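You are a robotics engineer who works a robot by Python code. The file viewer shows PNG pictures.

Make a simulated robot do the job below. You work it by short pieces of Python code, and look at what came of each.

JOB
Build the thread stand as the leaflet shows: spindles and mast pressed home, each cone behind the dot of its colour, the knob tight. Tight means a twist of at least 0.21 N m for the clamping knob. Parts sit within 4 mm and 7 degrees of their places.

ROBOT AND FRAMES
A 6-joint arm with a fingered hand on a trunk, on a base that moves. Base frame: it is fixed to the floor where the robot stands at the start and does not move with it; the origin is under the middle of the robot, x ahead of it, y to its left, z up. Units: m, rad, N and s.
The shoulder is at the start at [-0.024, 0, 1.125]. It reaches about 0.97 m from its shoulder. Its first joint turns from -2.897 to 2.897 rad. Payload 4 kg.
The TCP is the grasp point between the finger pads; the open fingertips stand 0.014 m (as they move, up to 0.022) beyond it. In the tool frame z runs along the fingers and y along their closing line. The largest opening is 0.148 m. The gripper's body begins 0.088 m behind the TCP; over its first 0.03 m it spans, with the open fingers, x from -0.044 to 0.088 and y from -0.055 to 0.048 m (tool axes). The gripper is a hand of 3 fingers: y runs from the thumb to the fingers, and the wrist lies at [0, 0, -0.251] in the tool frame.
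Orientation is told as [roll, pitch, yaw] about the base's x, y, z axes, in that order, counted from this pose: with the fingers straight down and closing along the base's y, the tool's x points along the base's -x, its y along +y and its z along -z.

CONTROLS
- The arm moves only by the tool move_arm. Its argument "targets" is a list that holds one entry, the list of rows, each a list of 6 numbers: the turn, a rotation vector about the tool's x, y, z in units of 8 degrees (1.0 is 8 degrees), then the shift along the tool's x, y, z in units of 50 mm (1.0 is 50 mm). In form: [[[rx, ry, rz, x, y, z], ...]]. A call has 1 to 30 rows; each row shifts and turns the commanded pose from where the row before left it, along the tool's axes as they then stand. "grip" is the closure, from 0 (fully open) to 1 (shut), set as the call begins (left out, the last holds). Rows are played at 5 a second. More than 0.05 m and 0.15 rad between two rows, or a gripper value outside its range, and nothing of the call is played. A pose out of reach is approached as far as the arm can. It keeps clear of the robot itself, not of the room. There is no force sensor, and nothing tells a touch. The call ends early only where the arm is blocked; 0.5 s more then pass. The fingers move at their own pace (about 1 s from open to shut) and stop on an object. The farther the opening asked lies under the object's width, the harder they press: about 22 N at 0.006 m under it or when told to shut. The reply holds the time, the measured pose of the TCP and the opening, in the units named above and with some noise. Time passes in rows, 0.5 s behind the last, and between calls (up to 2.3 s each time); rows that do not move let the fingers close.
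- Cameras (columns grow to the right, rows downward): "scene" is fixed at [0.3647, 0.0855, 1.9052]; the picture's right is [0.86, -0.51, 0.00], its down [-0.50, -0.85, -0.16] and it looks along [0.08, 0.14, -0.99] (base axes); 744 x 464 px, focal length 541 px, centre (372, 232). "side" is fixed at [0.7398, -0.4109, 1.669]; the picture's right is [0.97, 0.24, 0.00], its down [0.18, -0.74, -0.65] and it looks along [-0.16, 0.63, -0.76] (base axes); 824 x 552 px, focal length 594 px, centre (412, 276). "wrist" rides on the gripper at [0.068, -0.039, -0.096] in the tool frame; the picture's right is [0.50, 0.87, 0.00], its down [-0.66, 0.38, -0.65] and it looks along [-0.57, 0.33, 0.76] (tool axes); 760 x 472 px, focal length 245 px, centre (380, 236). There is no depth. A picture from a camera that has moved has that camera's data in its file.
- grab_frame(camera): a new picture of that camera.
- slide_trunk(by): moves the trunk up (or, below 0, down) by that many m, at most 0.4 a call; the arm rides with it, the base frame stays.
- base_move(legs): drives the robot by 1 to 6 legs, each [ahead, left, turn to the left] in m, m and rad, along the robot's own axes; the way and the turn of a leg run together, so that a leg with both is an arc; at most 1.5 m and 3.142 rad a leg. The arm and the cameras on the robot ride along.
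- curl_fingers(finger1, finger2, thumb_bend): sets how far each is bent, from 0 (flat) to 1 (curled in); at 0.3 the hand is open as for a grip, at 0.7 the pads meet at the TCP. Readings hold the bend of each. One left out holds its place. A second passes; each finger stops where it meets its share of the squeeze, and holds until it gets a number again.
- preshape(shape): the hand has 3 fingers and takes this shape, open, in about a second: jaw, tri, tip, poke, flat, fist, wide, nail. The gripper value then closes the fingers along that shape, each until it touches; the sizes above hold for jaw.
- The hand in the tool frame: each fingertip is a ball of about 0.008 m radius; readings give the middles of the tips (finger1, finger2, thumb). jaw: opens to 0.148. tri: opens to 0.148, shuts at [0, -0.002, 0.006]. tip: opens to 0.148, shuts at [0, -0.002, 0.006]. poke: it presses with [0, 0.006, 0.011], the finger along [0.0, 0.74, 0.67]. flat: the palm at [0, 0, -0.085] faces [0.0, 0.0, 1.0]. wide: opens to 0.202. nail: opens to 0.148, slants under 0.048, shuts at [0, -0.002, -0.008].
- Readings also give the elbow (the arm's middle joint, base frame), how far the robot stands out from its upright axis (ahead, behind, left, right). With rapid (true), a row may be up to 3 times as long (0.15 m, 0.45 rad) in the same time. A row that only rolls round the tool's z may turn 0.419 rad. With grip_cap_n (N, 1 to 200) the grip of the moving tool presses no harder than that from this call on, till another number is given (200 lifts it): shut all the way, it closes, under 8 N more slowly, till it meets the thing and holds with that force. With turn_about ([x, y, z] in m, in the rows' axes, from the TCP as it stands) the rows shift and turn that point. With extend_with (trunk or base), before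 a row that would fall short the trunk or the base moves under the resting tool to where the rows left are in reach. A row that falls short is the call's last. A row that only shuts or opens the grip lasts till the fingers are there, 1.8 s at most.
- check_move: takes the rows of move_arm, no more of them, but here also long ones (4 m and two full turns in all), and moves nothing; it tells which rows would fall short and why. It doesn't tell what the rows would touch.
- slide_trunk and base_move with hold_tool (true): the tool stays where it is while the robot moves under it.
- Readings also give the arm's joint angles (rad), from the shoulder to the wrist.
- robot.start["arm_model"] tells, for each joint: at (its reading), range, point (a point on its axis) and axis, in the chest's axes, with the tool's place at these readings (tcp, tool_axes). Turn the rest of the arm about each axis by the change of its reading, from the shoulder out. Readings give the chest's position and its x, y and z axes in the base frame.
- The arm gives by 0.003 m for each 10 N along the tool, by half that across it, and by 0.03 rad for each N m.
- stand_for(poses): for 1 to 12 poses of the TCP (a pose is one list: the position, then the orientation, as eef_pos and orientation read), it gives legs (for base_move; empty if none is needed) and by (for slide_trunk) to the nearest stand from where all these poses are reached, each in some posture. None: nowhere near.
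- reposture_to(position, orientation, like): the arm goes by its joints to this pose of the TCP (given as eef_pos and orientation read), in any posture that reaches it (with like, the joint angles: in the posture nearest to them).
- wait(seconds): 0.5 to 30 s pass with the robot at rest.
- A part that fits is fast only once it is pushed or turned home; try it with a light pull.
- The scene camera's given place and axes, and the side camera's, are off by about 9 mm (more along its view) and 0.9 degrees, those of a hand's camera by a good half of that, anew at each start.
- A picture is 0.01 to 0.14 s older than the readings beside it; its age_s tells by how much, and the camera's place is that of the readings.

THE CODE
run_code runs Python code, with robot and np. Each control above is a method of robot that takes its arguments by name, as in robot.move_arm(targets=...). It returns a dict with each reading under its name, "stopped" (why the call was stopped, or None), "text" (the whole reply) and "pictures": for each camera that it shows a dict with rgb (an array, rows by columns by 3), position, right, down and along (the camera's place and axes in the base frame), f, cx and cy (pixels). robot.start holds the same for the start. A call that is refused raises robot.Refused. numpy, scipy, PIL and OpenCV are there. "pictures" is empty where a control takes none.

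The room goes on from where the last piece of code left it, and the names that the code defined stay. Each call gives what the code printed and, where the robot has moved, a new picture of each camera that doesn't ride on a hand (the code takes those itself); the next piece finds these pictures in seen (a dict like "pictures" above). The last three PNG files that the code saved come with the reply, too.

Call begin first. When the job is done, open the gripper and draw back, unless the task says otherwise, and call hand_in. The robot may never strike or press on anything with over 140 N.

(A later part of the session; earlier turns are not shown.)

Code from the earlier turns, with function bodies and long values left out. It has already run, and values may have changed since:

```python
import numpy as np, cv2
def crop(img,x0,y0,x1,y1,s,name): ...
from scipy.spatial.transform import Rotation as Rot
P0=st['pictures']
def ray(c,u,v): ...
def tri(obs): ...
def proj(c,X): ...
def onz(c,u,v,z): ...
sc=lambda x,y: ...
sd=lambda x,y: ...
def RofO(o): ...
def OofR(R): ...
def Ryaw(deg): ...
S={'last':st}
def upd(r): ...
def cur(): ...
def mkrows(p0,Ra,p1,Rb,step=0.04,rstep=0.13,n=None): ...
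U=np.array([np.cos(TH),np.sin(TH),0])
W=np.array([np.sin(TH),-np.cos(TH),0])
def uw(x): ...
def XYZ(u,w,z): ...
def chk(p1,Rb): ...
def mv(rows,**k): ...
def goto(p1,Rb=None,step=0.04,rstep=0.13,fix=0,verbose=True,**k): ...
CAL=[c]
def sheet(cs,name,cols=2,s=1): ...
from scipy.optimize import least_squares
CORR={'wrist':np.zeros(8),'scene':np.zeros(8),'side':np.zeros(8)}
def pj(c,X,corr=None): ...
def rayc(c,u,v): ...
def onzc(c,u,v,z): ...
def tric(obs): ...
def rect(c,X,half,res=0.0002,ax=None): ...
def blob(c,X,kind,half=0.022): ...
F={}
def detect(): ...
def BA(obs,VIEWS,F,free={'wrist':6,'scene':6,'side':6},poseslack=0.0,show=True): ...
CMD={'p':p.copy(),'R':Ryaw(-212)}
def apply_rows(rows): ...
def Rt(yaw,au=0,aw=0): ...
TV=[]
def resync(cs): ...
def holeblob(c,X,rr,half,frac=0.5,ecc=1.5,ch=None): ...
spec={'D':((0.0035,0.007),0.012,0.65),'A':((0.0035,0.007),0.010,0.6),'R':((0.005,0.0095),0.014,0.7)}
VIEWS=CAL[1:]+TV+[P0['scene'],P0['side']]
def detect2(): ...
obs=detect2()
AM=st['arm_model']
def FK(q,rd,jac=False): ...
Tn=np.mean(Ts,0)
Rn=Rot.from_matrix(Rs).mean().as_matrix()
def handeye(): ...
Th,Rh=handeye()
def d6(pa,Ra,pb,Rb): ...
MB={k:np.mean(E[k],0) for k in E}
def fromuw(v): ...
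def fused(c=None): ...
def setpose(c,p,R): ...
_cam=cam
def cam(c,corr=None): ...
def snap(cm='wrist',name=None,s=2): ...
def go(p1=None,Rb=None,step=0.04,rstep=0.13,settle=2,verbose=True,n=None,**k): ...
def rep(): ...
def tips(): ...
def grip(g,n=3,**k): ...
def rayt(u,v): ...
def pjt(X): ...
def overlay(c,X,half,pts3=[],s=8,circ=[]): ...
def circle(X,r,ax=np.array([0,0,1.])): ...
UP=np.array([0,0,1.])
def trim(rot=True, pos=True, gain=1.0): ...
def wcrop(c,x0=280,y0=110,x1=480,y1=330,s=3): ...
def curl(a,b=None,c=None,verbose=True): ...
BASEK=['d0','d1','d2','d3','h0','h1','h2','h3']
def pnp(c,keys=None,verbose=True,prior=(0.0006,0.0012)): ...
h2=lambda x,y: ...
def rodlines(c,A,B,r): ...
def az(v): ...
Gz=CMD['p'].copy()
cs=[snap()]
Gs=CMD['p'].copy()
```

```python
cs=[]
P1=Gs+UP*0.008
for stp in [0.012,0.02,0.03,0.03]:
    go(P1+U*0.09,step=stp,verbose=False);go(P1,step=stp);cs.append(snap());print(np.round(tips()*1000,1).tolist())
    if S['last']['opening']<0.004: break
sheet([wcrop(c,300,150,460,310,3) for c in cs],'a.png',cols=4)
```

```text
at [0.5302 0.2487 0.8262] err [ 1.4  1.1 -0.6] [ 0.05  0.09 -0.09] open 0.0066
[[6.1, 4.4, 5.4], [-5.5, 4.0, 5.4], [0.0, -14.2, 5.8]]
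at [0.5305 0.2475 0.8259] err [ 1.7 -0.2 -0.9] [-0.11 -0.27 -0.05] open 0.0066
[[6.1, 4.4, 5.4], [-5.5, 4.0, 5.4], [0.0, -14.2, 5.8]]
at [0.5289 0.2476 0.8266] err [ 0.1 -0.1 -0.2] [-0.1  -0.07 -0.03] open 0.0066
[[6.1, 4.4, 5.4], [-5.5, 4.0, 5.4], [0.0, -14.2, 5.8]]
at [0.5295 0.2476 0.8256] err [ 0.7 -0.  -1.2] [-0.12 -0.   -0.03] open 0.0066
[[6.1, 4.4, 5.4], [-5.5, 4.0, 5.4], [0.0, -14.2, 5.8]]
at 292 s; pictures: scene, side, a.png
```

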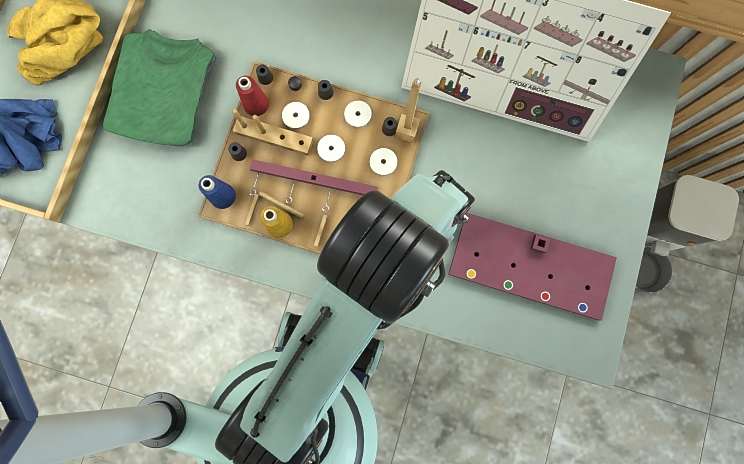

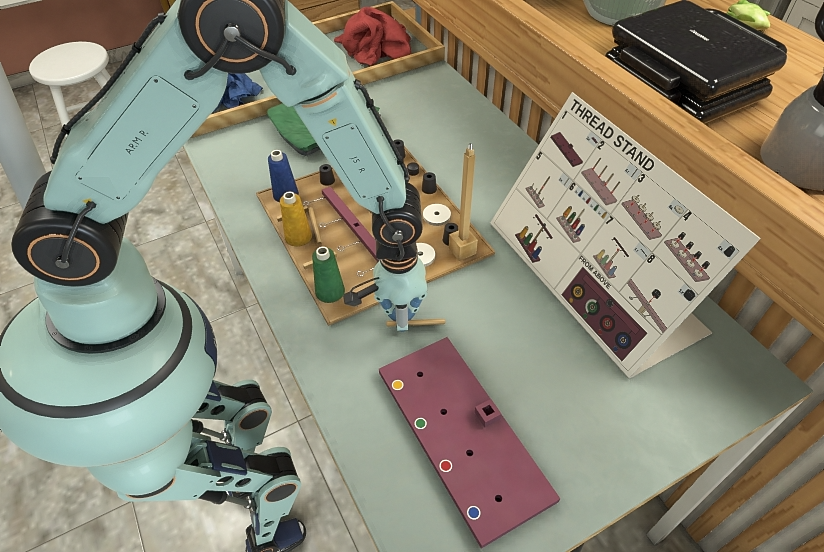

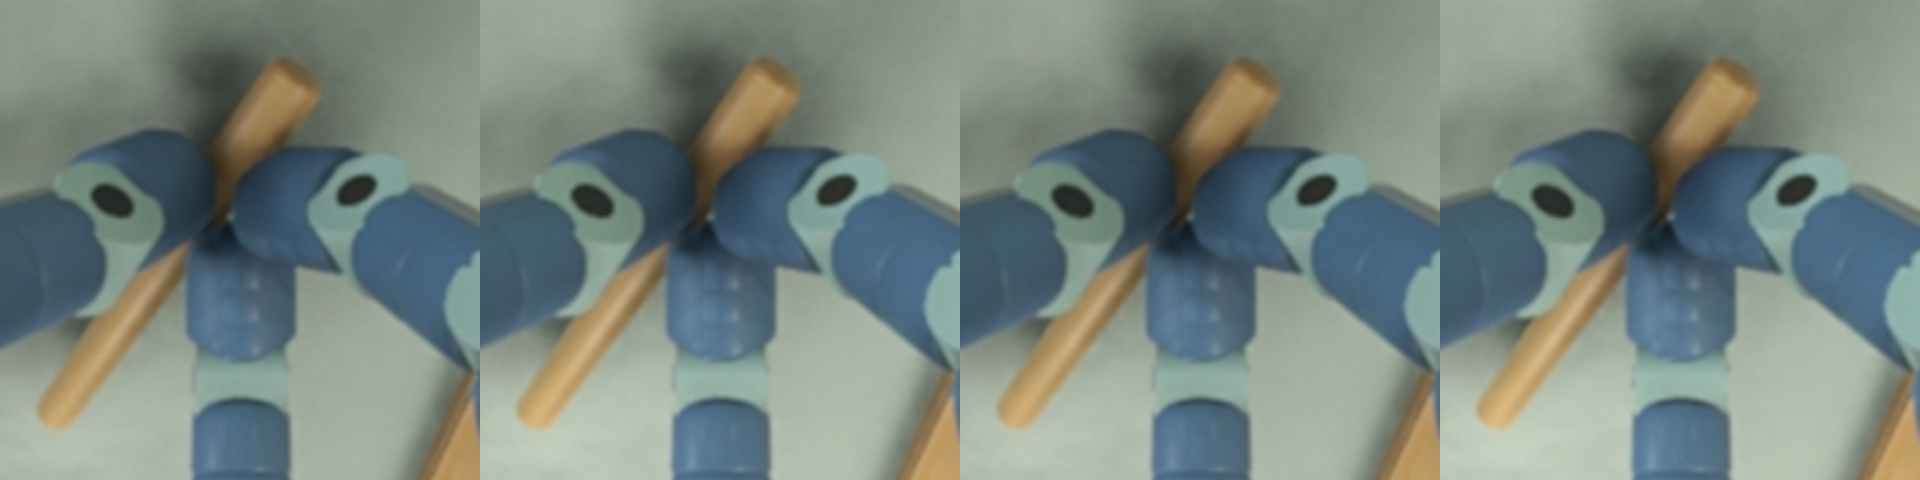

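```python
JI=[0,1,3,4,5,6];RNG=np.array(AM['range'])
def IK(p,R,q0,rd=None,it=60):
    rd=rd or S['last'];q=np.array(q0,float)
    for i in range(it):
        P,RR,J=FK(q,rd,True);e=np.r_[p-P,0.3*Rot.from_matrix(R@RR.T).as_rotvec()];J=J.copy();J[3:]*=0.3
        if np.linalg.norm(e)<1e-5: break
        dq=J.T@np.linalg.solve(J@J.T+1e-5*np.eye(6),e);m=np.abs(dq).max()
        q[JI]+=dq*min(1,0.25/m);q=np.clip(q,RNG[:,0],RNG[:,1])
    return q,np.linalg.norm(e)
def jpoints(q,rd=None):
    rd=rd or S['last']
    Rc=np.array(rd['chest axes']).T;pc=np.array(rd['chest position']);R=np.eye(3);t=np.zeros(3);pt=[]
    for i in range(7):
        a=np.array(AM['axis'][i]);p=np.array(AM['point'][i]);pt.append(Rc@(R@p+t)+pc)
        if np.linalg.norm(a)<.5: continue
        a=a/np.linalg.norm(a);Ri=Rot.from_rotvec(a*(q[i]-AM['at'][i])).as_matrix();t=t+R@(p-Ri@p);R=R@Ri
    return pt
def Rhor(a,pitch=0,roll=0):
    # tool z level along azimuth a, tool x up; pitch>0 points it down
    return Ryaw(a)@Rot.from_rotvec([0,-np.radians(90-pitch),0]).as_matrix()@Rot.from_rotvec([0,0,np.radians(roll)]).as_matrix()
print(Rhor(0))
def spheres(q,rt=0.016):
    P,R=FK(q,S['last']);jp=jpoints(q);L=[]
    def seg(nm,a,b,r0,r1,n):
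        for s in np.linspace(0,1,n): L.append((nm,a+(b-a)*s,r0+(r1-r0)*s))
    seg('fore',jp[3],jp[4],0.07,0.055,4);seg('fore',jp[4],jp[5],0.055,0.045,8);L.append(('wrist',jp[5],0.062))
    T=lambda x,y,z:P+R@np.array([x,y,z])
    seg('hand',T(0,0,-0.22),T(0,0,-0.16),0.045,0.04,4);seg('hand',T(0,0,-0.15),T(0,0,-0.125),0.042,0.045,2)
    seg('cam',T(0.04,-0.023,-0.14),T(0.078,-0.045,-0.107),0.012,0.02,4)
    for k,a in enumerate(np.radians([30,150,270])):
        e=np.array([np.cos(a),np.sin(a)]);pip=0.047+(rt-0.016)*0.29;dip=0.027+(rt-0.016)*0.77
        pts_=[(0.036,-0.10,0.016),(pip,-0.042-(rt-0.016)*0.1,0.013),(dip,-0.012-(rt-0.016)*0.1,0.010),(rt,0.006,0.008)]
        for (r0,z0,s0),(r1,z1,s1) in zip(pts_,pts_[1:]): seg('f%d'%k,T(*(e*r0),z0),T(*(e*r1),z1),s0,s1,5)
    return L
OB={}
def cyl(k,X,r,z1,z0=0.80): OB[k]=(np.array(X[:2]),r,z0,z1)
for k in 'RBYG': cyl(k,F[k],0.026,0.86);cyl(k+'2',F[k],0.021,0.907);cyl(k+'3',F[k],0.012,0.919)
for k in ['A1','A2','A3','A4']: cyl(k,F[k],0.016,0.843)
for k in ['S1','S2']: cyl(k,F[k],0.005,0.9125)
F['mast']=XYZ(0.712,0.160,1.075);cyl('mast',F['mast'],0.012,1.08);cyl('mastblock',F['mast'],0.028,0.85)
F['sock']=XYZ(0.556,0.479,0.835);cyl('sock',F['sock'],0.021,0.838)
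for i in range(8): cyl('rack%d'%i,XYZ(0.625,-0.19+0.021*i,0),0.02,0.83)
def clear(q,rt=0.016,skip=(),top=3):
    out={}
    for nm,X,r in spheres(q,rt):
        x=uw(X)
        def put(k,d):
            if not any(k.startswith(s) for s in skip): out[(nm,k)]=min(out.get((nm,k),9),d)
        for k,(c,rr,z0,z1) in OB.items():
            dh=np.linalg.norm(X[:2]-c)-rr;dz=max(X[2]-z1,z0-X[2]);put(k,(np.hypot(max(dh,0),max(dz,0)) if max(dh,dz)>0 else max(dh,dz))-r)
        put('table',np.hypot(max(0.325-x[0],0),max(x[2]-0.80,0))-r)
        put('base',np.linalg.norm([max(0.444-x[0],x[0]-0.58,0),max(0.319-x[1],x[1]-0.636,0),max(x[2]-0.817,0)])-r)
        a=np.array([0.815,0.80]);b=np.array([0.965,1.075]);t=np.clip((x[[0,2]]-a)@(b-a)/((b-a)@(b-a)),0,1)
        put('leaflet',np.hypot(np.linalg.norm(x[[0,2]]-a-t*(b-a)),max(0.105-x[1],x[1]-0.54,0))-r)
        rb=np.array(S['last']['robot x, y, heading']);bc=np.array([rb[0]-0.06*np.cos(rb[2]),rb[1]-0.06*np.sin(rb[2]),0.83])
        put('belly',np.linalg.norm(X-bc)-0.175-r)
    return [(k,round(v*1000)) for k,v in sorted(out.items(),key=lambda kv:kv[1])[:top]]
q0=np.array(S['last']['joint angles'])
for h in ['h3','h2','h1','h0']:
    for a in [-30,-10,10,30,43,60]:
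        q,e=IK(F[h]+UP*0.07,Rhor(a),[0.7,0.5,0,2.2,0,-1.0,-1.57]);print(h,a,np.round(q,2),round(e,4),clear(q,top=2))
```

```text
[[-0.  0.  1.]
 [ 0.  1.  0.]
 [-1.  0. -0.]]
h3 -30 [ 0.66  1.07  0.    1.98  0.61 -1.54 -1.5 ] 0.0 [(('cam', 'table'), -11), (('cam', 'base'), -1)]
h3 -10 [ 0.86  1.09  0.    2.05  0.06 -1.65 -1.46] 0.0 [(('cam', 'table'), -11), (('f0', 'base'), 17)]
h3 10 [ 1.07  1.12  0.    1.98 -0.5  -1.64 -1.48] 0.0 [(('cam', 'table'), -11), (('f0', 'base'), 17)]
h3 30 [ 1.22  1.16  0.    1.77 -0.98 -1.59 -1.37] 0.0 [(('cam', 'table'), -11), (('f0', 'base'), 17)]
h3 43 [ 1.27  1.22  0.    1.58 -1.25 -1.6  -1.24] 0.0 [(('cam', 'table'), -11), (('f0', 'base'), 17)]
h3 60 [ 1.29  1.33  0.    1.24 -1.52 -1.69 -1.04] 0.0 [(('cam', 'table'), -11), (('f0', 'base'), 17)]
h2 -30 [ 0.49  1.06  0.    2.11  0.78 -1.63 -1.43] 0.0 [(('cam', 'table'), -11), (('cam', 'base'), -2)]
h2 -10 [ 0.7   1.08  0.    2.22  0.22 -1.8  -1.43] 0.0 [(('cam', 'table'), -11), (('f0', 'base'), 17)]
h2 10 [ 0.96  1.1   0.    2.18 -0.4  -1.81 -1.55] 0.0 [(('cam', 'table'), -11), (('f0', 'base'), 17)]
h2 30 [ 1.15  1.12  0.    2.01 -0.93 -1.7  -1.54] 0.0 [(('cam', 'table'), -11), (('f0', 'base'), 17)]
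h2 43 [ 1.21  1.15  0.    1.85 -1.2  -1.65 -1.44] 0.0 [(('cam', 'table'), -11), (('f0', 'base'), 17)]
h2 60 [ 1.24  1.21  0.    1.58 -1.51 -1.68 -1.26] 0.0 [(('cam', 'table'), -11), (('cam', 'base'), 13)]
h1 -30 [ 0.29  1.05  0.    2.2   0.99 -1.67 -1.35] 0.0 [(('cam', 'table'), -11), (('cam', 'base'), -3)]
h1 -10 [ 0.5   1.1   0.    2.33  0.45 -1.91 -1.34] 0.0 [(('cam', 'table'), -11), (('f0', 'base'), 17)]
h1 10 [ 0.8   1.13  0.    2.34 -0.25 -2.   -1.58] 0.0 [(('cam', 'table'), -11), (('f0', 'base'), 17)]
h1 30 [ 1.05  1.12  0.    2.21 -0.85 -1.83 -1.69] 0.0 [(('cam', 'table'), -11), (('f0', 'base'), 17)]
h1 43 [ 1.14  1.12  0.    2.08 -1.15 -1.73 -1.62] 0.0 [(('cam', 'table'), -11), (('f0', 'base'), 17)]
h1 60 [ 1.18  1.15  0.    1.85 -1.47 -1.68 -1.47] 0.0 [(('cam', 'table'), -11), (('cam', 'base'), 12)]
h0 -30 [ 0.06  1.05  0.    2.24  1.22 -1.66 -1.31] 0.0 [(('wrist', 'G2'), -64), (('wrist', 'G3'), -55)]
h0 -10 [ 0.23  1.12  0.    2.4   0.75 -1.94 -1.21] 0.0 [(('cam', 'table'), -11), (('f0', 'base'), 17)]
h0 10 [ 0.56  1.18  0.    2.47  0.01 -2.01 -1.49] 0.069 [(('cam', 'table'), -20), (('f0', 'base'), -12)]
h0 30 [ 0.9   1.15  0.    2.38 -0.75 -2.   -1.81] 0.0 [(('cam', 'table'), -11), (('f0', 'base'), 17)]
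h0 43 [ 1.03  1.13  0.    2.27 -1.08 -1.83 -1.8 ] 0.0 [(('cam', 'table'), -11), (('f0', 'base'), 17)]
h0 60 [ 1.1   1.12  0.    2.08 -1.42 -1.71 -1.66] 0.0 [(('cam', 'table'), -11), (('cam', 'base'), 11)]
at 292 s; pictures: none, as the robot has not moved
```

```python
def Rhor(a,pitch=0,roll=0):
    # tool z level along azimuth a, tool x up; pitch>0 points it down
    return Ryaw(a)@Rot.from_rotvec([0,-np.radians(90-pitch),0]).as_matrix()@Rot.from_rotvec([0,0,np.radians(180+roll)]).as_matrix()
def plan(wps,q=None,step=0.02,rstep=0.1,rt=0.016,skip=(),verbose=True,p0=None,Ra=None):
    q=np.array(S['last']['joint angles']) if q is None else q
    p=CMD['p'] if p0 is None else p0;R=CMD['R'] if Ra is None else Ra
    for p1,R1 in wps:
        if R1 is None: R1=R
        rv=Rot.from_matrix(R.T@R1).as_rotvec();n=max(1,int(np.ceil(np.linalg.norm(p1-p)/step)),int(np.ceil(np.linalg.norm(rv)/rstep)))
        worst={};em=0;dq=0
        for s in np.arange(1,n+1)/n:
            qn,e=IK(p+(p1-p)*s,R@Rot.from_rotvec(rv*s).as_matrix(),q);em=max(em,e);dq=max(dq,np.abs(qn-q).max());q=qn
            for k,v in clear(q,rt,skip): worst[k]=min(worst.get(k,999),v)
        if verbose: print(np.round(uw(p1),3),'q',np.round(q[JI],2),'ikerr',round(em,4),'dq',round(dq,2),sorted(worst.items(),key=lambda kv:kv[1])[:3])
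        p,R=p1,R1
    return q
Pa=XYZ(0.54,0.27,0.86);Pb=XYZ(0.60,0.47,0.90)
wps=[(Pa,None),(XYZ(0.62,0.40,0.88),Ryaw(-40)),(XYZ(0.62,0.47,0.90),Ryaw(-120)),(XYZ(0.62,0.50,0.90),Ryaw(-175)),(XYZ(0.62,0.55,0.93),Rhor(2,45)),(XYZ(0.60,0.58,0.95),Rhor(2,0)),(F['h3']+UP*0.11,Rhor(2)),(F['h3']+UP*0.065,Rhor(2))]
plan(wps);print(Rhor(0))
```

```text
[0.54 0.27 0.86] q [ 0.39  0.52  2.02  0.11  0.48 -1.62] ikerr 0.0 dq 0.04 [(('f2', 'table'), 24), (('f0', 'table'), 24), (('f1', 'table'), 24)]
[0.62 0.4  0.88] q [ 0.54  0.73  1.51  0.1   0.8  -0.74] ikerr 0.0 dq 0.08 [(('f2', 'base'), 34), (('f1', 'base'), 36), (('f0', 'base'), 38)]
[0.62 0.47 0.9 ] q [0.65 0.79 1.31 0.1  0.93 0.57] ikerr 0.0 dq 0.09 [(('f2', 'base'), 55), (('f1', 'sock'), 55), (('f2', 'sock'), 61)]
[0.62 0.5  0.9 ] q [0.68 0.85 1.21 0.1  0.98 1.49] ikerr 0.0 dq 0.09 [(('f1', 'sock'), 55), (('f2', 'sock'), 63), (('f0', 'sock'), 72)]
[0.62 0.55 0.93] q [ 0.74  0.62  1.86  2.79  0.25 -1.19] ikerr 0.0 dq 1.45 [(('f1', 'sock'), 60), (('f2', 'sock'), 73), (('f1', 'base'), 75)]
[0.6  0.58 0.95] q [ 0.8   0.93  1.99  2.86  1.45 -1.47] ikerr 0.0756 dq 0.16 [(('f1', 'sock'), 61), (('hand', 'sock'), 65), (('f1', 'base'), 75)]
[0.499 0.595 0.927] q [ 1.    0.99  2.1   2.85  1.62 -1.47] ikerr 0.0639 dq 0.04 [(('f1', 'base'), 57), (('f1', 'sock'), 62), (('wrist', 'table'), 66)]
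[0.499 0.595 0.882] q [ 0.99  1.12  2.02  2.86  1.66 -1.48] ikerr 0.0008 dq 0.04 [(('f1', 'base'), 12), (('wrist', 'table'), 22), (('f1', 'table'), 29)]
[[ 0.  0.  1.]
 [ 0. -1.  0.]
 [ 1.  0. -0.]]
at 292 s; pictures: none, as the robot has not moved
```

```python
def jplan(qa,qb,rt=0.016,skip=()):
    worst={};Ps=[]
    for s in np.linspace(0,1,25):
        q=qa+(qb-qa)*s;Ps.append(uw(FK(q,S['last'])[0]))
        for k,v in clear(q,rt,skip): worst[k]=min(worst.get(k,999),v)
    print(np.round(np.array(Ps)[::4],3).tolist());print(sorted(worst.items(),key=lambda kv:kv[1])[:4])
qa=plan(wps[:3]+[(XYZ(0.60,0.48,0.93),Ryaw(-175))])
for tgt,a in [(XYZ(0.58,0.56,0.97),2),(XYZ(0.60,0.52,0.97),5)]:
    qb,e=IK(tgt,Rhor(a),[0.8,0.8,0,2.0,0,-1.4,1.6]);print(qb,e);jplan(qa,qb)
```

```text
[0.54 0.27 0.86] q [ 0.39  0.52  2.02  0.11  0.48 -1.62] ikerr 0.0 dq 0.04 [(('f2', 'table'), 24), (('f0', 'table'), 24), (('f1', 'table'), 24)]
[0.62 0.4  0.88] q [ 0.54  0.73  1.51  0.1   0.8  -0.74] ikerr 0.0 dq 0.08 [(('f2', 'base'), 34), (('f1', 'base'), 36), (('f0', 'base'), 38)]
[0.62 0.47 0.9 ] q [0.65 0.79 1.31 0.1  0.93 0.57] ikerr 0.0 dq 0.09 [(('f2', 'base'), 55), (('f1', 'sock'), 55), (('f2', 'sock'), 61)]
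[0.6  0.48 0.93] q [0.68 0.73 1.35 0.1  0.96 1.49] ikerr 0.0 dq 0.09 [(('f1', 'sock'), 58), (('f2', 'sock'), 65), (('f0', 'sock'), 74)]
[ 0.8026  0.8606  0.      2.0981 -0.0883 -1.4891  1.6738] 9.624727904490108e-09
[[0.6, 0.48, 0.93], [0.614, 0.528, 0.891], [0.623, 0.567, 0.872], [0.625, 0.59, 0.874], [0.62, 0.597, 0.893], [0.606, 0.587, 0.926], [0.58, 0.56, 0.97]]
[(('f1', 'base'), 42), (('f1', 'table'), 50), (('f1', 'sock'), 54), (('f2', 'table'), 57)]
[ 0.7293  0.8468  0.      2.1405 -0.0674 -1.5217  1.6627] 3.7263009394325065e-08
[[0.6, 0.48, 0.93], [0.619, 0.521, 0.889], [0.632, 0.552, 0.87], [0.638, 0.568, 0.871], [0.637, 0.568, 0.89], [0.625, 0.551, 0.924], [0.6, 0.52, 0.97]]
[(('f1', 'base'), 42), (('f1', 'sock'), 47), (('f1', 'table'), 48), (('f2', 'sock'), 66)]
at 292 s; pictures: none, as the robot has not moved
```

```python
def held():
    t=tips();return S['last']['opening'],np.round(t*1000,1).tolist()
def repost(p,R,like):
    r=upd(robot.reposture_to(position=[float(x) for x in p],orientation=[float(x) for x in OofR(R)],like=[float(x) for x in like]))
    CMD['p']=np.array(p,float)+fromuw(MB['read'][:3])/1000;CMD['R']=R.copy();rep();print(r['joint angles']);return r
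go(Pa,step=0.01);go(XYZ(0.62,0.40,0.88),Ryaw(-40),step=0.02,rstep=0.1);print(held())
go(XYZ(0.62,0.47,0.90),Ryaw(-120),step=0.02,rstep=0.1);go(XYZ(0.60,0.48,0.97),Ryaw(-175),step=0.02,rstep=0.1);print(held())
ca=snap()
if S['last']['opening']>0.004:
    tgt=XYZ(0.58,0.55,0.98);qb,e=IK(tgt,Rhor(2),[0.8,0.8,0,2.0,0,-1.4,1.6])
    repost(tgt,Rhor(2),qb);print(held())
cb=snap(name='b.png')
sheet([wcrop(c,300,150,460,310,3) for c in (ca,cb)],'a.png',cols=4)
```

```text
at [0.5408 0.2704 0.8592] err [ 0.8  0.4 -0.8] [-0.1  -0.12 -0.02] open 0.0066
at [0.6195 0.4005 0.8795] err [-0.5  0.5 -0.5] [-0.02 -0.09 -0.15] open 0.0065
(0.0065, [[6.1, 4.4, 5.4], [-5.5, 4.0, 5.4], [0.0, -13.2, 5.0]])
at [0.6206 0.4707 0.8991] err [ 0.6  0.7 -0.9] [ 0.   -0.18 -0.18] open 0.0065
at [0.6004 0.4807 0.9685] err [ 0.4  0.7 -1.5] [-0.18  0.2  -0.06] open 0.0065
(0.0065, [[6.1, 4.4, 5.4], [-5.5, 4.0, 5.4], [0.0, -13.2, 5.0]])
code42:12: UserWarning: Gimbal lock detected. Setting third angle to zero since it is not possible to uniquely determine all angles.
  repost(tgt,Rhor(2),qb);print(held())
Traceback (most recent call last):
  File "code42", line 12, in <module>
    repost(tgt,Rhor(2),qb);print(held())
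    ~~~~~~^^^^^^^^^^^^^^^^
  File "code42", line 5, in repost
    r=upd(robot.reposture_to(position=[float(x) for x in p],orientation=[float(x) for x in OofR(R)],like=[float(x) for x in like]))
          ~~~~~~~~~~~~~~~~~~^^^^^^^^^^^^^^^^^^^^^^^^^^^^^^^^^^^^^^^^^^^^^^^^^^^^^^^^^^^^^^^^^^^^^^^^^^^^^^^^^^^^^^^^^^^^^^^^^^^^^^
Refused: it found no way there; nothing moved
at 302 s; pictures: scene, side
```

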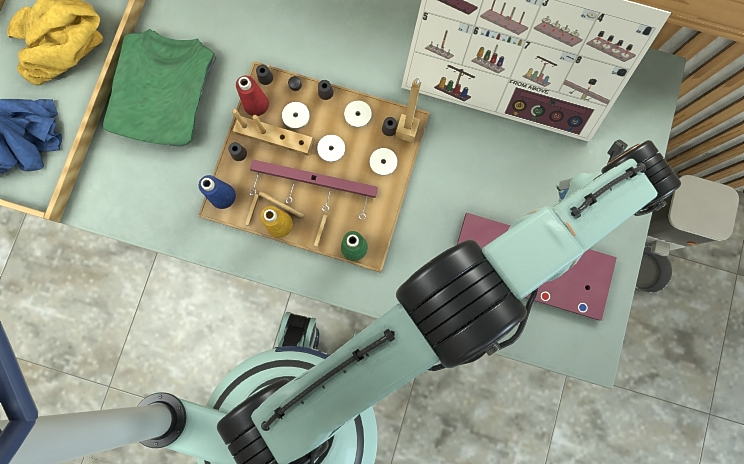

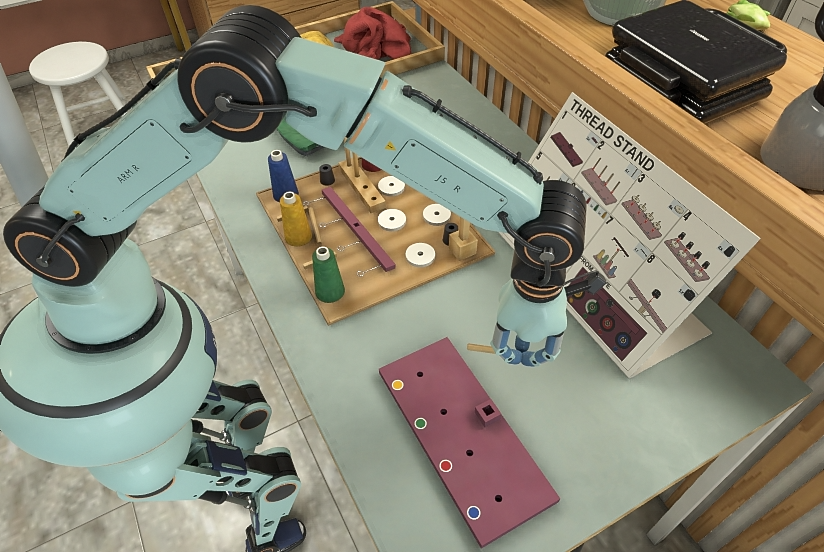

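```python
import warnings;warnings.filterwarnings('ignore')
def gopath(poses,step=0.02,rstep=0.1,settle=2,verbose=True,**k):
    rows=[];p,R=CMD['p'],CMD['R']
    for p1,R1 in poses:
        if R1 is None: R1=R
        rows+=mkrows(p,R,np.array(p1),R1,step,rstep);p,R=np.array(p1),R1
    r=mv(rows+[[0.]*6]*settle,**k);apply_rows(rows)
    if r.get('stopped'): print(r['text'])
    if verbose: rep()
    return r
def cross(tgt,Rb,qguess,step=0.02,rstep=0.1,dry=False,rt=0.016):
    qa=np.array(S['last']['joint angles']);qb,e=IK(tgt,Rb,qguess);assert e<1e-3
    jplan(qa,qb,rt)
    if dry: return
    s0=qa[5]/(qa[5]-qb[5]);ds=0.28/abs(qa[5]-qb[5]);s1,s2=s0-ds,s0+ds
    fk=lambda s:FK(qa+(qb-qa)*s,S['last'])
    if s1>0: gopath([fk(s) for s in np.linspace(0,s1,6)[1:]],step,rstep)
    print(S['last']['joint angles'])
    p,R=fk(s2);uu,_,vt=np.linalg.svd(R);repost(p,uu@vt,qa+(qb-qa)*s2)
    if s2<1: gopath([fk(s) for s in np.linspace(s2,1,6)[1:-1]]+[(tgt,Rb)],step,rstep)
    print(S['last']['joint angles'])
_FK=FK
def FK(q,rd,jac=False):
    o=_FK(q,rd,jac);uu,_,vt=np.linalg.svd(o[1]);return (o[0],uu@vt)+tuple(o[2:])
cross(XYZ(0.58,0.55,0.98),Rhor(2),[0.8,0.8,0,2.0,0,-1.4,1.6]);print(held())
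cb=snap(name='b.png')
sheet([wcrop(c,300,150,460,310,3) for c in (ca,cb)],'a.png',cols=2)
```

```text
[[0.601, 0.48, 0.969], [0.618, 0.528, 0.923], [0.628, 0.565, 0.899], [0.63, 0.587, 0.895], [0.624, 0.592, 0.909], [0.608, 0.579, 0.938], [0.58, 0.55, 0.98]]
[(('f1', 'base'), 63), (('f1', 'table'), 73), (('f1', 'sock'), 74), (('hand', 'sock'), 87)]
at [0.6275 0.5585 0.9011] err [ 1.1  0.5 -1. ] [ 0.01  0.13 -0.01] open 0.0065
[0.714, 0.724, 0.0, 1.566, 0.045, 0.278, 1.553]
at [0.6309 0.5888 0.8941] err [ 1.2 -0.3 -1.3] [0.16 0.09 0.09] open 0.0065
[0.737, 0.759, 0.0, 1.742, 0.003, -0.278, 1.595]
at [0.5808 0.5505 0.9793] err [ 0.8  0.5 -0.7] [ 0.01  0.21 -0.12] open 0.0
[0.782, 0.831, 0.0, 2.129, -0.066, -1.492, 1.672]
(0.0, [[6.5, 3.8, 6.8], [-7.3, 3.9, 7.5], [-0.1, -9.1, 7.3]])
at 308 s; pictures: scene, side, b.png, a.png
```

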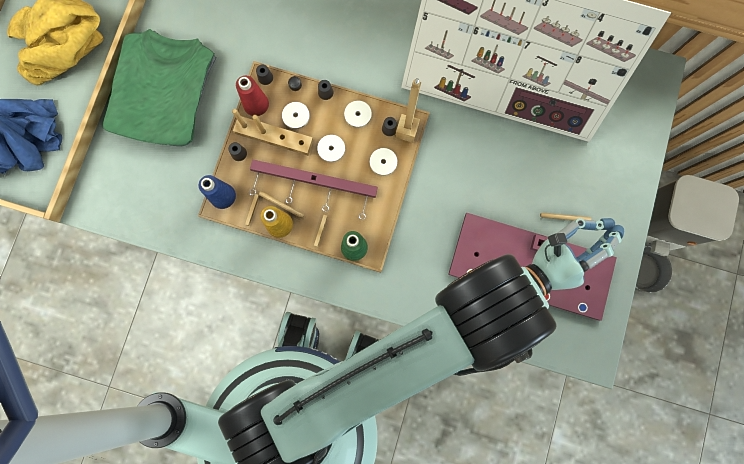

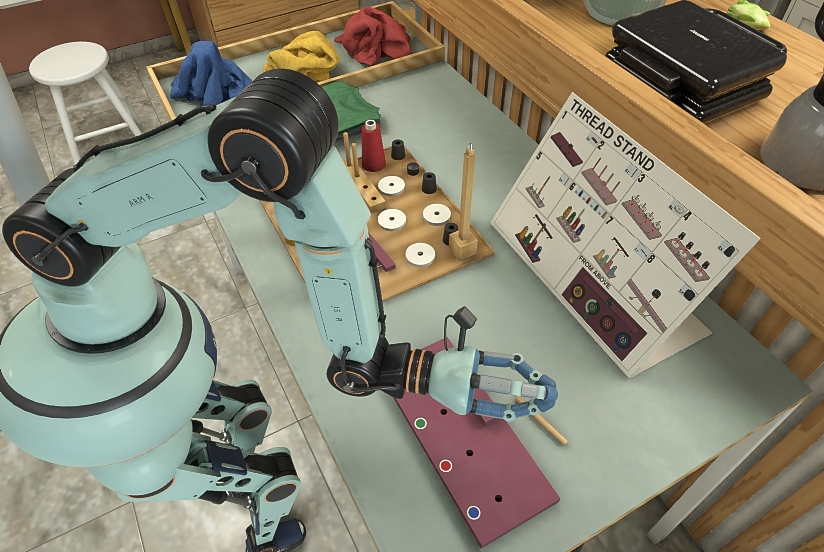

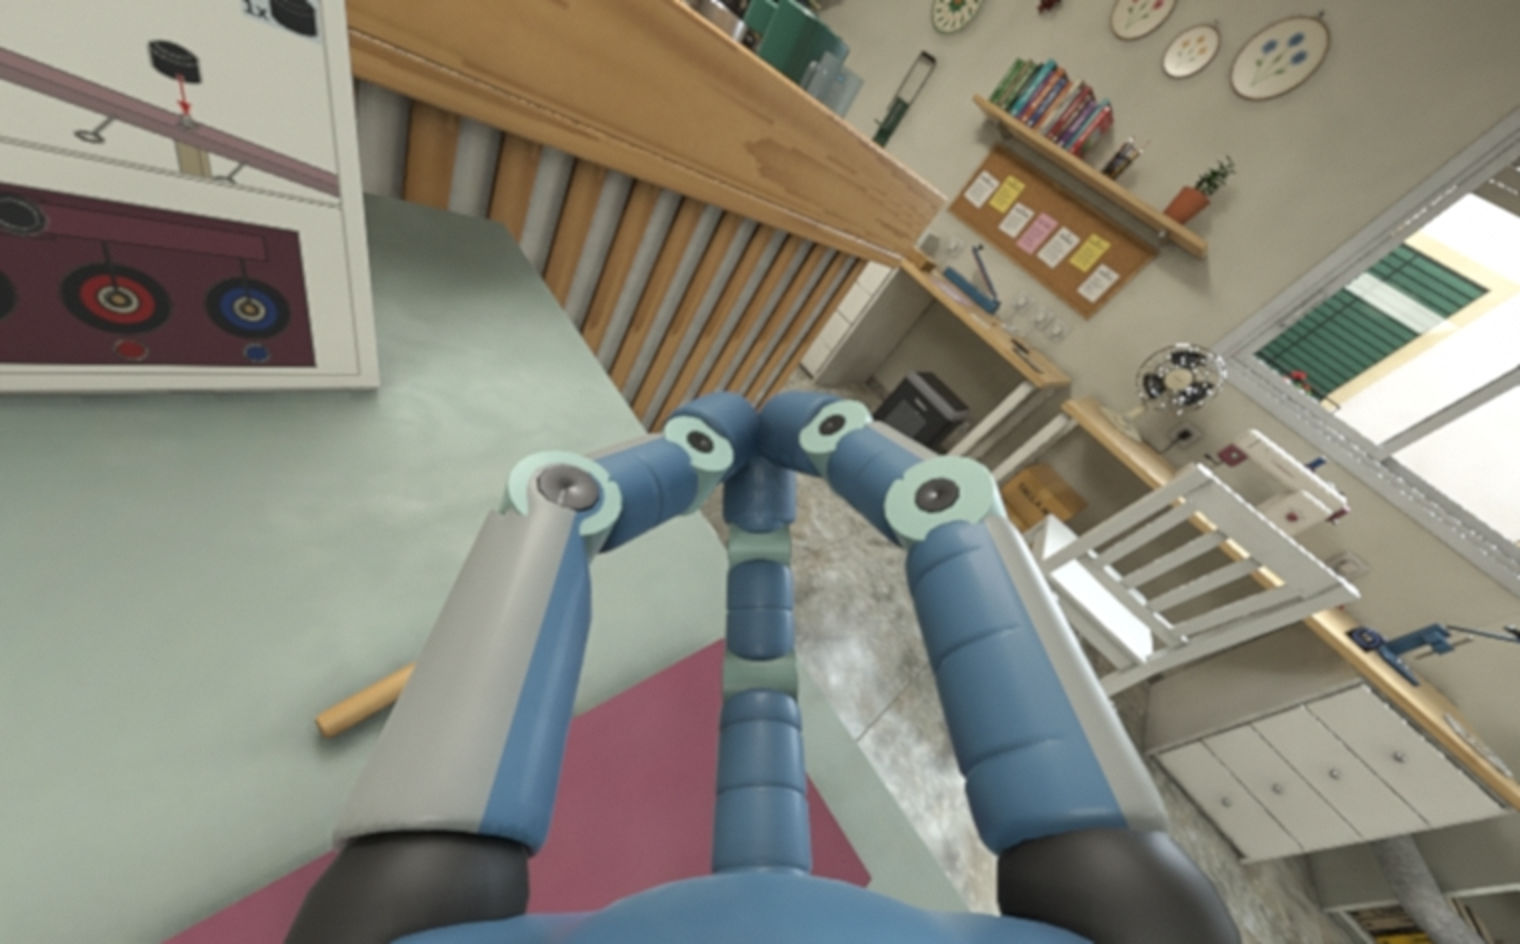

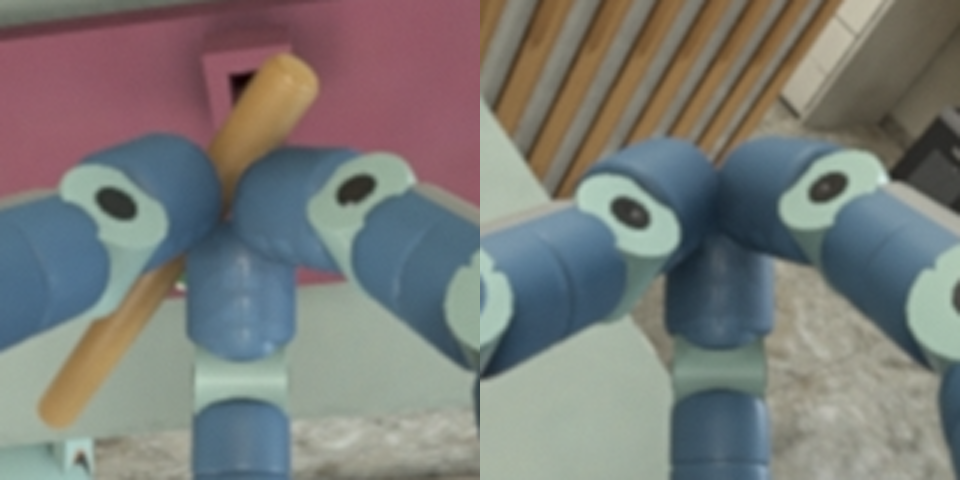

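```python
grip(0.55,n=5)
HV=[]
for X,a in [(F['h3']+UP*0.11+U*0.02,2),(F['h3']+UP*0.10,30),(F['h2']+UP*0.10,43),(F['h1']+UP*0.10,43),(F['h2']+UP*0.11+U*0.02,-10),(F['h3']+UP*0.11+U*0.02,-25)]:
    plan([(X,Rhor(a))],rt=0.041);go(X,Rhor(a),step=0.025,settle=4);HV.append(snap())
sheet(HV[:4],'a.png')
```

```text
grip 0.55 open 0.067 bend [0.52, 0.52, 0.52] tips [[35.9, 21.4, 6.0], [-35.3, 21.2, 5.3], [-0.2, -41.4, 6.1]]
[0.519 0.595 0.927] q [ 0.96  0.99  2.07 -0.25 -1.59  1.68] ikerr 0.0 dq 0.04 [(('f1', 'base'), 50), (('wrist', 'table'), 65), (('hand', 'base'), 67)]
at [0.5208 0.5953 0.9258] err [ 2.1  0.4 -1.5] [-0.07  0.22 -0.08] open 0.067
[0.499 0.595 0.917] q [ 1.23  1.09  1.82 -0.99 -1.57  1.79] ikerr 0.0 dq 0.17 [(('f1', 'base'), 40), (('f1', 'table'), 57), (('wrist', 'table'), 64)]
at [0.5004 0.5955 0.9156] err [ 1.7  0.6 -1.7] [-0.26 -0.09 -0.14] open 0.067
[0.5   0.517 0.917] q [ 1.22  1.07  1.9  -1.21 -1.64  1.73] ikerr 0.0 dq 0.07 [(('f1', 'base'), 40), (('f1', 'table'), 57), (('f1', 'sock'), 63)]
at [0.4999 0.5177 0.9158] err [ 0.3  0.8 -1.6] [-0.11  0.33 -0.11] open 0.067
[0.501 0.439 0.917] q [ 1.15  1.04  2.13 -1.16 -1.71  1.55] ikerr 0.0 dq 0.06 [(('f1', 'base'), 40), (('f1', 'sock'), 44), (('f1', 'table'), 57)]
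at [0.5018 0.4387 0.9153] err [ 1.1 -0.1 -2.1] [-0.08  0.32 -0.11] open 0.067
[0.52  0.517 0.927] q [ 0.68  0.96  2.25  0.25 -1.71  1.69] ikerr 0.0 dq 0.15 [(('f1', 'base'), 41), (('f1', 'sock'), 46), (('f1', 'table'), 58)]
at [0.5206 0.5178 0.9258] err [ 1.   0.9 -1.6] [-0.07 -0.06 -0.11] open 0.067
[0.519 0.595 0.927] q [ 0.68  0.97  2.04  0.51 -1.5   1.63] ikerr 0.0 dq 0.06 [(('f1', 'base'), 50), (('wrist', 'base'), 50), (('hand', 'sock'), 64)]
at [0.5203 0.5947 0.9251] err [ 1.6 -0.2 -2.2] [ 0.15 -0.    0.34] open 0.067
at 321 s; pictures: scene, side, a.png
```

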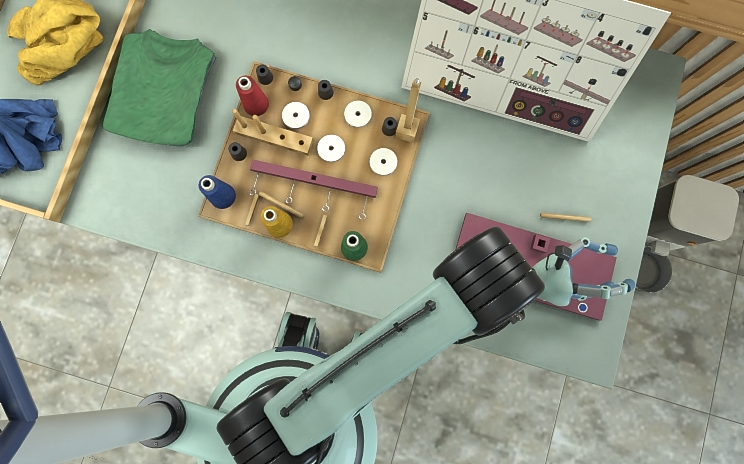

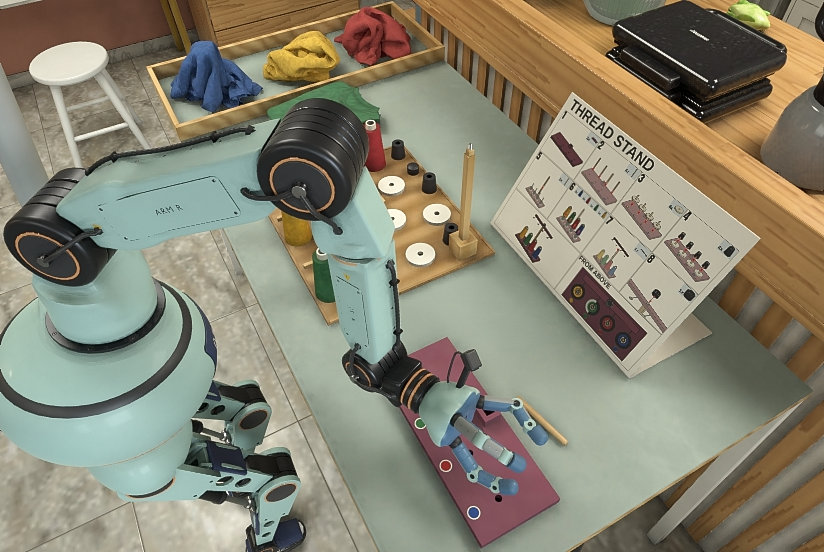

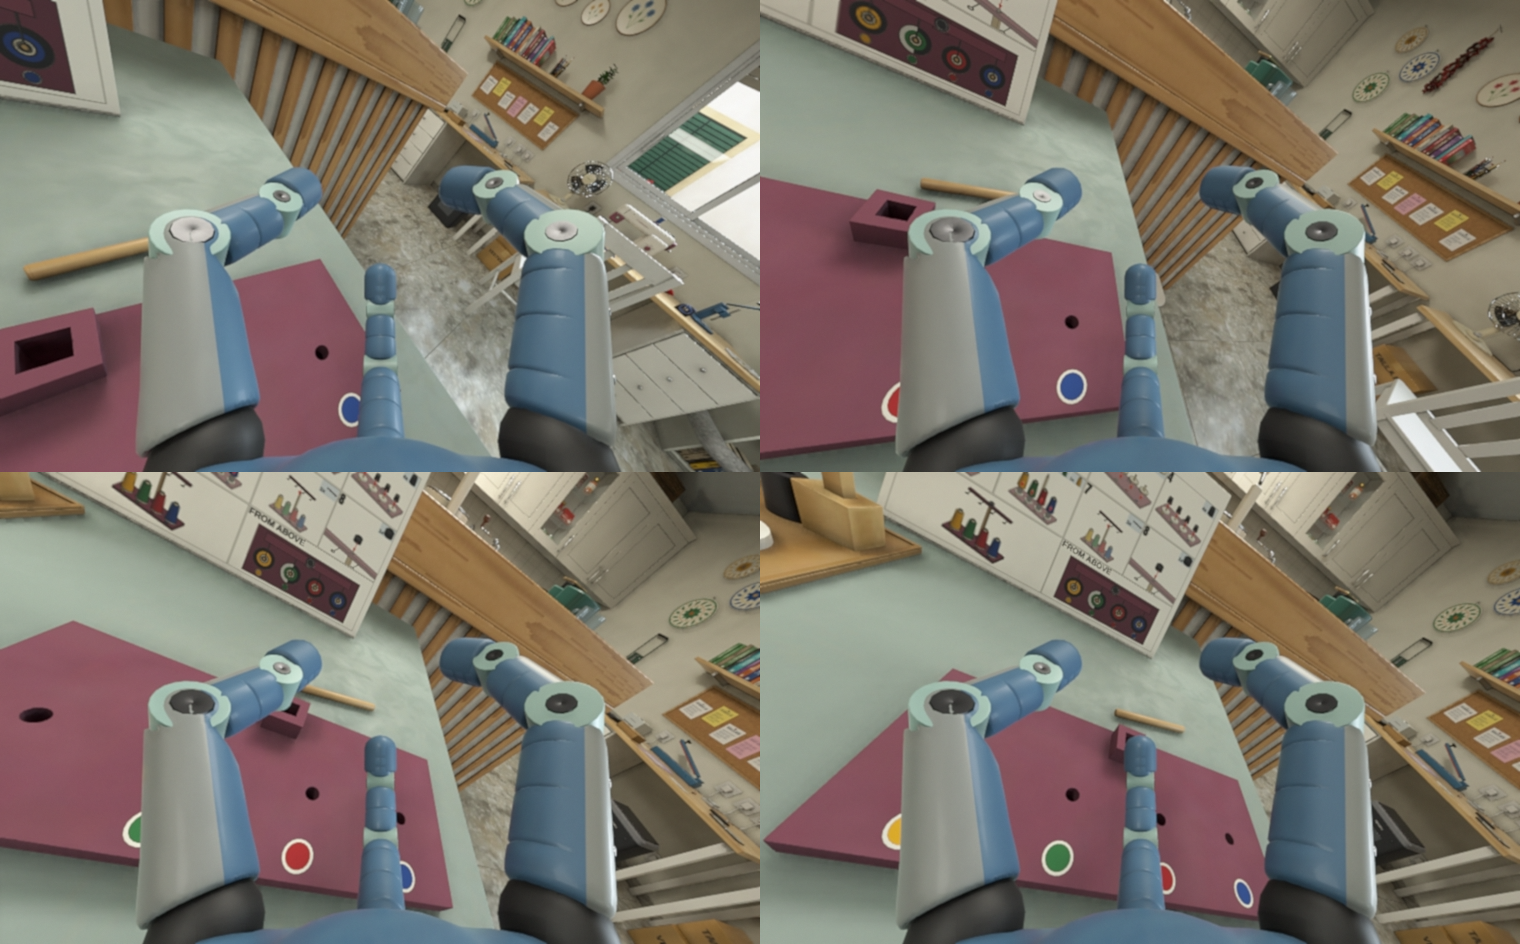

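```python
def detv(c,keys):
    ob=[];p,R,f,_=cam(c)
    for k in keys:
        X=F[k]
        if (X-p)@R[:,2]<0.04: continue
        if k[0] not in 'dh' and c['cam']=='wrist' and (np.linalg.norm(X-p)>0.36 or (p-X)[2]/np.linalg.norm(X-p)<0.5): continue
        b=blob(c,X,'dot' if k[0]=='d' else 'hole') if k[0] in 'dh' else holeblob(c,X,*spec[k[0]])
        if b is not None and np.linalg.norm(b[0]-X)<0.006: ob.append((k,pj(c,b[0])))
    return ob
AV=CAL[1:]+TV+HV+[P0['scene'],P0['side']]
OBS=[(o[0] if o[0]<len(VIEWS)-2 else o[0]+len(HV),o[1],o[2]) for o in obs]
for j,c in enumerate(HV):
    d=detv(c,BASEK);print([k for k,_ in d]);OBS+=[(len(VIEWS)-2+j,k,uv) for k,uv in d]
def rawfused(c):
    rd=c['read'];p3,R3,_,_=_cam(c,np.zeros(8));R3=R3@Rn.T
    return [(np.array(rd['eef_pos']),RofO(rd['orientation'])),FK(rd['joint angles'],rd),(p3,R3)]
RAW=[rawfused(c) for c in AV[:-2]];keys=sorted({o[1] for o in OBS});nv=len(RAW)
def unp(x):
    return x[:3],Rot.from_rotvec(x[3:6]).as_matrix()@Rh,x[6:9],x[9:12],x[12:15],x[15:21],x[21:27],x[27:27+3*len(keys)].reshape(-1,3),x[27+3*len(keys):].reshape(-1,6)
def res(x):
    T,Rr,Tn_,bfk,tfk,cs_,cd_,XF,SL=unp(x);r=[];poses=[]
    Rs=Rot.from_rotvec(SL[:,:3]).as_matrix()
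    for j,raw in enumerate(RAW):
        p=raw[0][0]+SL[j,3:];R=Rs[j]@raw[0][1];poses.append({'pose':(p+R@T,R@Rr),'f':245.1,'cx':380,'cy':236})
        r+=[SL[j,3:]/0.00055,(raw[1][0]+bfk+R@tfk-p)/0.0004,(raw[2][0]-R@Tn_-p)/0.0005]
        for _,Rm in raw:
            D=Rm@R.T;r.append(np.array([D[2,1]-D[1,2],D[0,2]-D[2,0],D[1,0]-D[0,1]])/2/0.0011)
    for j,k,uv in OBS:
        X=XF[keys.index(k)]
        r.append(((pj(poses[j],X) if j<nv else pj(AV[j],X,np.r_[cs_ if j==nv else cd_,0,0]))-uv)/0.07)
    r+=[cs_/0.012,cd_/0.012,bfk/0.002,tfk/0.002]
    return np.concatenate(r)
x0=np.r_[Th,0,0,0,Tn,np.zeros(6),CORR['scene'][:6],CORR['side'][:6],np.concatenate([F[k] for k in keys]),np.zeros(6*nv)]
s=least_squares(res,x0,x_scale=0.001,loss='soft_l1',f_scale=3,max_nfev=15)
T,Rr,Tn_,bfk,tfk,cs_,cd_,XF,SL=unp(s.x);print('Th',T*1000,'old',Th*1000,'drot',np.degrees(s.x[3:6]),'Tn',Tn_*1000,'bfk',bfk*1000,tfk*1000,'rms',np.sqrt((s.fun**2).mean()))
for k,X in zip(keys,XF): print(k,uw(X),np.round(uw(X-F[k])*1000,1))
```

```text
['h3']
['d3', 'h3']
['d2', 'h0', 'h2', 'h3']
['d1', 'd3', 'h1', 'h2', 'h3']
['d3', 'h2']
['h3']
Th [ 70.5454 -41.1959 -96.2329] old [ 70.3688 -41.2427 -96.6431] drot [-0.0086 -0.0078  0.0082] Tn [ 67.7468 -39.0253 -96.4737] bfk [ 0.1511 -0.6041 -0.1839] [0.1107 0.215  0.3371] rms 0.9032703249876556
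A1 [ 0.7484 -0.1751  0.8429] [-0.  -0.5 -0.1]
A2 [ 0.7524 -0.0398  0.8427] [ 0.  -0.6 -0.3]
A3 [0.713  0.1149 0.8427] [ 0.1 -0.6 -0.4]
A4 [ 0.5705 -0.1771  0.8429] [ 0.1 -0.5 -0.2]
B [ 0.4733 -0.1814  0.9187] [ 0.1 -0.5 -0.2]
D1 [ 0.6836 -0.0856  0.815 ] [ 0.  -0.5 -0.1]
D2 [0.6349 0.0084 0.8147] [ 0.  -0.5 -0.3]
D3 [0.7237 0.0411 0.8147] [ 0.  -0.6 -0.3]
D4 [0.6378 0.1227 0.8146] [ 0.1 -0.6 -0.3]
G [0.4464 0.1151 0.9185] [ 0.1 -0.5 -0.1]
R [ 0.6857 -0.1768  0.9186] [ 0.1 -0.5 -0.3]
Y [ 0.4493 -0.0483  0.9186] [ 0.1 -0.6 -0.1]
d0 [0.4598 0.36   0.8178] [ 0.  -0.4 -0.2]
d1 [0.4587 0.4379 0.8177] [-0.  -0.4 -0.2]
d2 [0.4577 0.5158 0.8177] [-0.  -0.4 -0.2]
d3 [0.4566 0.5938 0.8176] [-0.  -0.5 -0.1]
h0 [0.5018 0.3605 0.8172] [-0.  -0.4 -0.3]
h1 [0.5007 0.4385 0.8172] [-0.  -0.4 -0.2]
h2 [0.4996 0.5164 0.8172] [-0.1 -0.4 -0.2]
h3 [0.4986 0.5944 0.8172] [-0.1 -0.5 -0.1]
at 321 s; pictures: none, as the robot has not moved
```

```python
go(XYZ(0.58,0.55,0.98),Rhor(2),step=0.03)
cross(XYZ(0.60,0.48,0.97),Ryaw(-175),[0.68,0.73,0,1.35,0.1,0.96,1.49],step=0.03,rstep=0.13,rt=0.041)
go(XYZ(0.61,0.53,0.90),Ryaw(-167),grip=0.0,settle=4);c1=pnp(snap(name='a.png'))
go(XYZ(0.62,0.53,0.90),Ryaw(-87),settle=4);c2=pnp(snap(name='b.png'))
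```

```text
at [0.5812 0.5507 0.979 ] err [ 1.2  0.7 -1. ] [ 0.04 -0.03  0.05] open 0.067
[[0.582, 0.55, 0.979], [0.61, 0.579, 0.938], [0.625, 0.592, 0.908], [0.631, 0.587, 0.894], [0.628, 0.565, 0.899], [0.618, 0.528, 0.924], [0.6, 0.48, 0.97]]
[(('f1', 'base'), 46), (('f1', 'table'), 59), (('f1', 'sock'), 65), (('hand', 'sock'), 88)]
at [0.6323 0.5884 0.8937] err [ 1.7 -0.3 -1.7] [ 0.17  0.18 -0.21] open 0.067
[0.733, 0.761, 0.0, 1.74, 0.028, -0.279, 1.578]
at [0.6279 0.559  0.9002] err [ 1.5 -0.2 -2. ] [ 0.06 -0.14  0.16] open 0.067
[0.714, 0.73, 0.0, 1.557, 0.04, 0.286, 1.553]
at [0.6017 0.4802 0.9694] err [ 1.7  0.2 -0.6] [-0.25  0.02 -0.01] open 0.067
[0.682, 0.679, 0.0, 1.321, 0.093, 1.037, 1.503]
at [0.6113 0.5303 0.8981] err [ 1.3  0.3 -1.9] [-0.08  0.09 -0.08] open 0.1463
pnp ['d0', 'd1', 'd2', 'd3', 'h0', 'h1', 'h2', 'h3'] shift [-0.49  0.2   0.35] rot [ 0.07 -0.05  0.07] max px 0.1
at [0.6214 0.5304 0.899 ] err [ 1.4  0.4 -1. ] [0.07 0.22 0.03] open 0.1463
pnp ['d1', 'd3', 'h1', 'h3'] shift [-0.84 -0.36  0.43] rot [ 0.   -0.04  0.02] max px 0.07
at 332 s; pictures: scene, side, a.png, b.png
```

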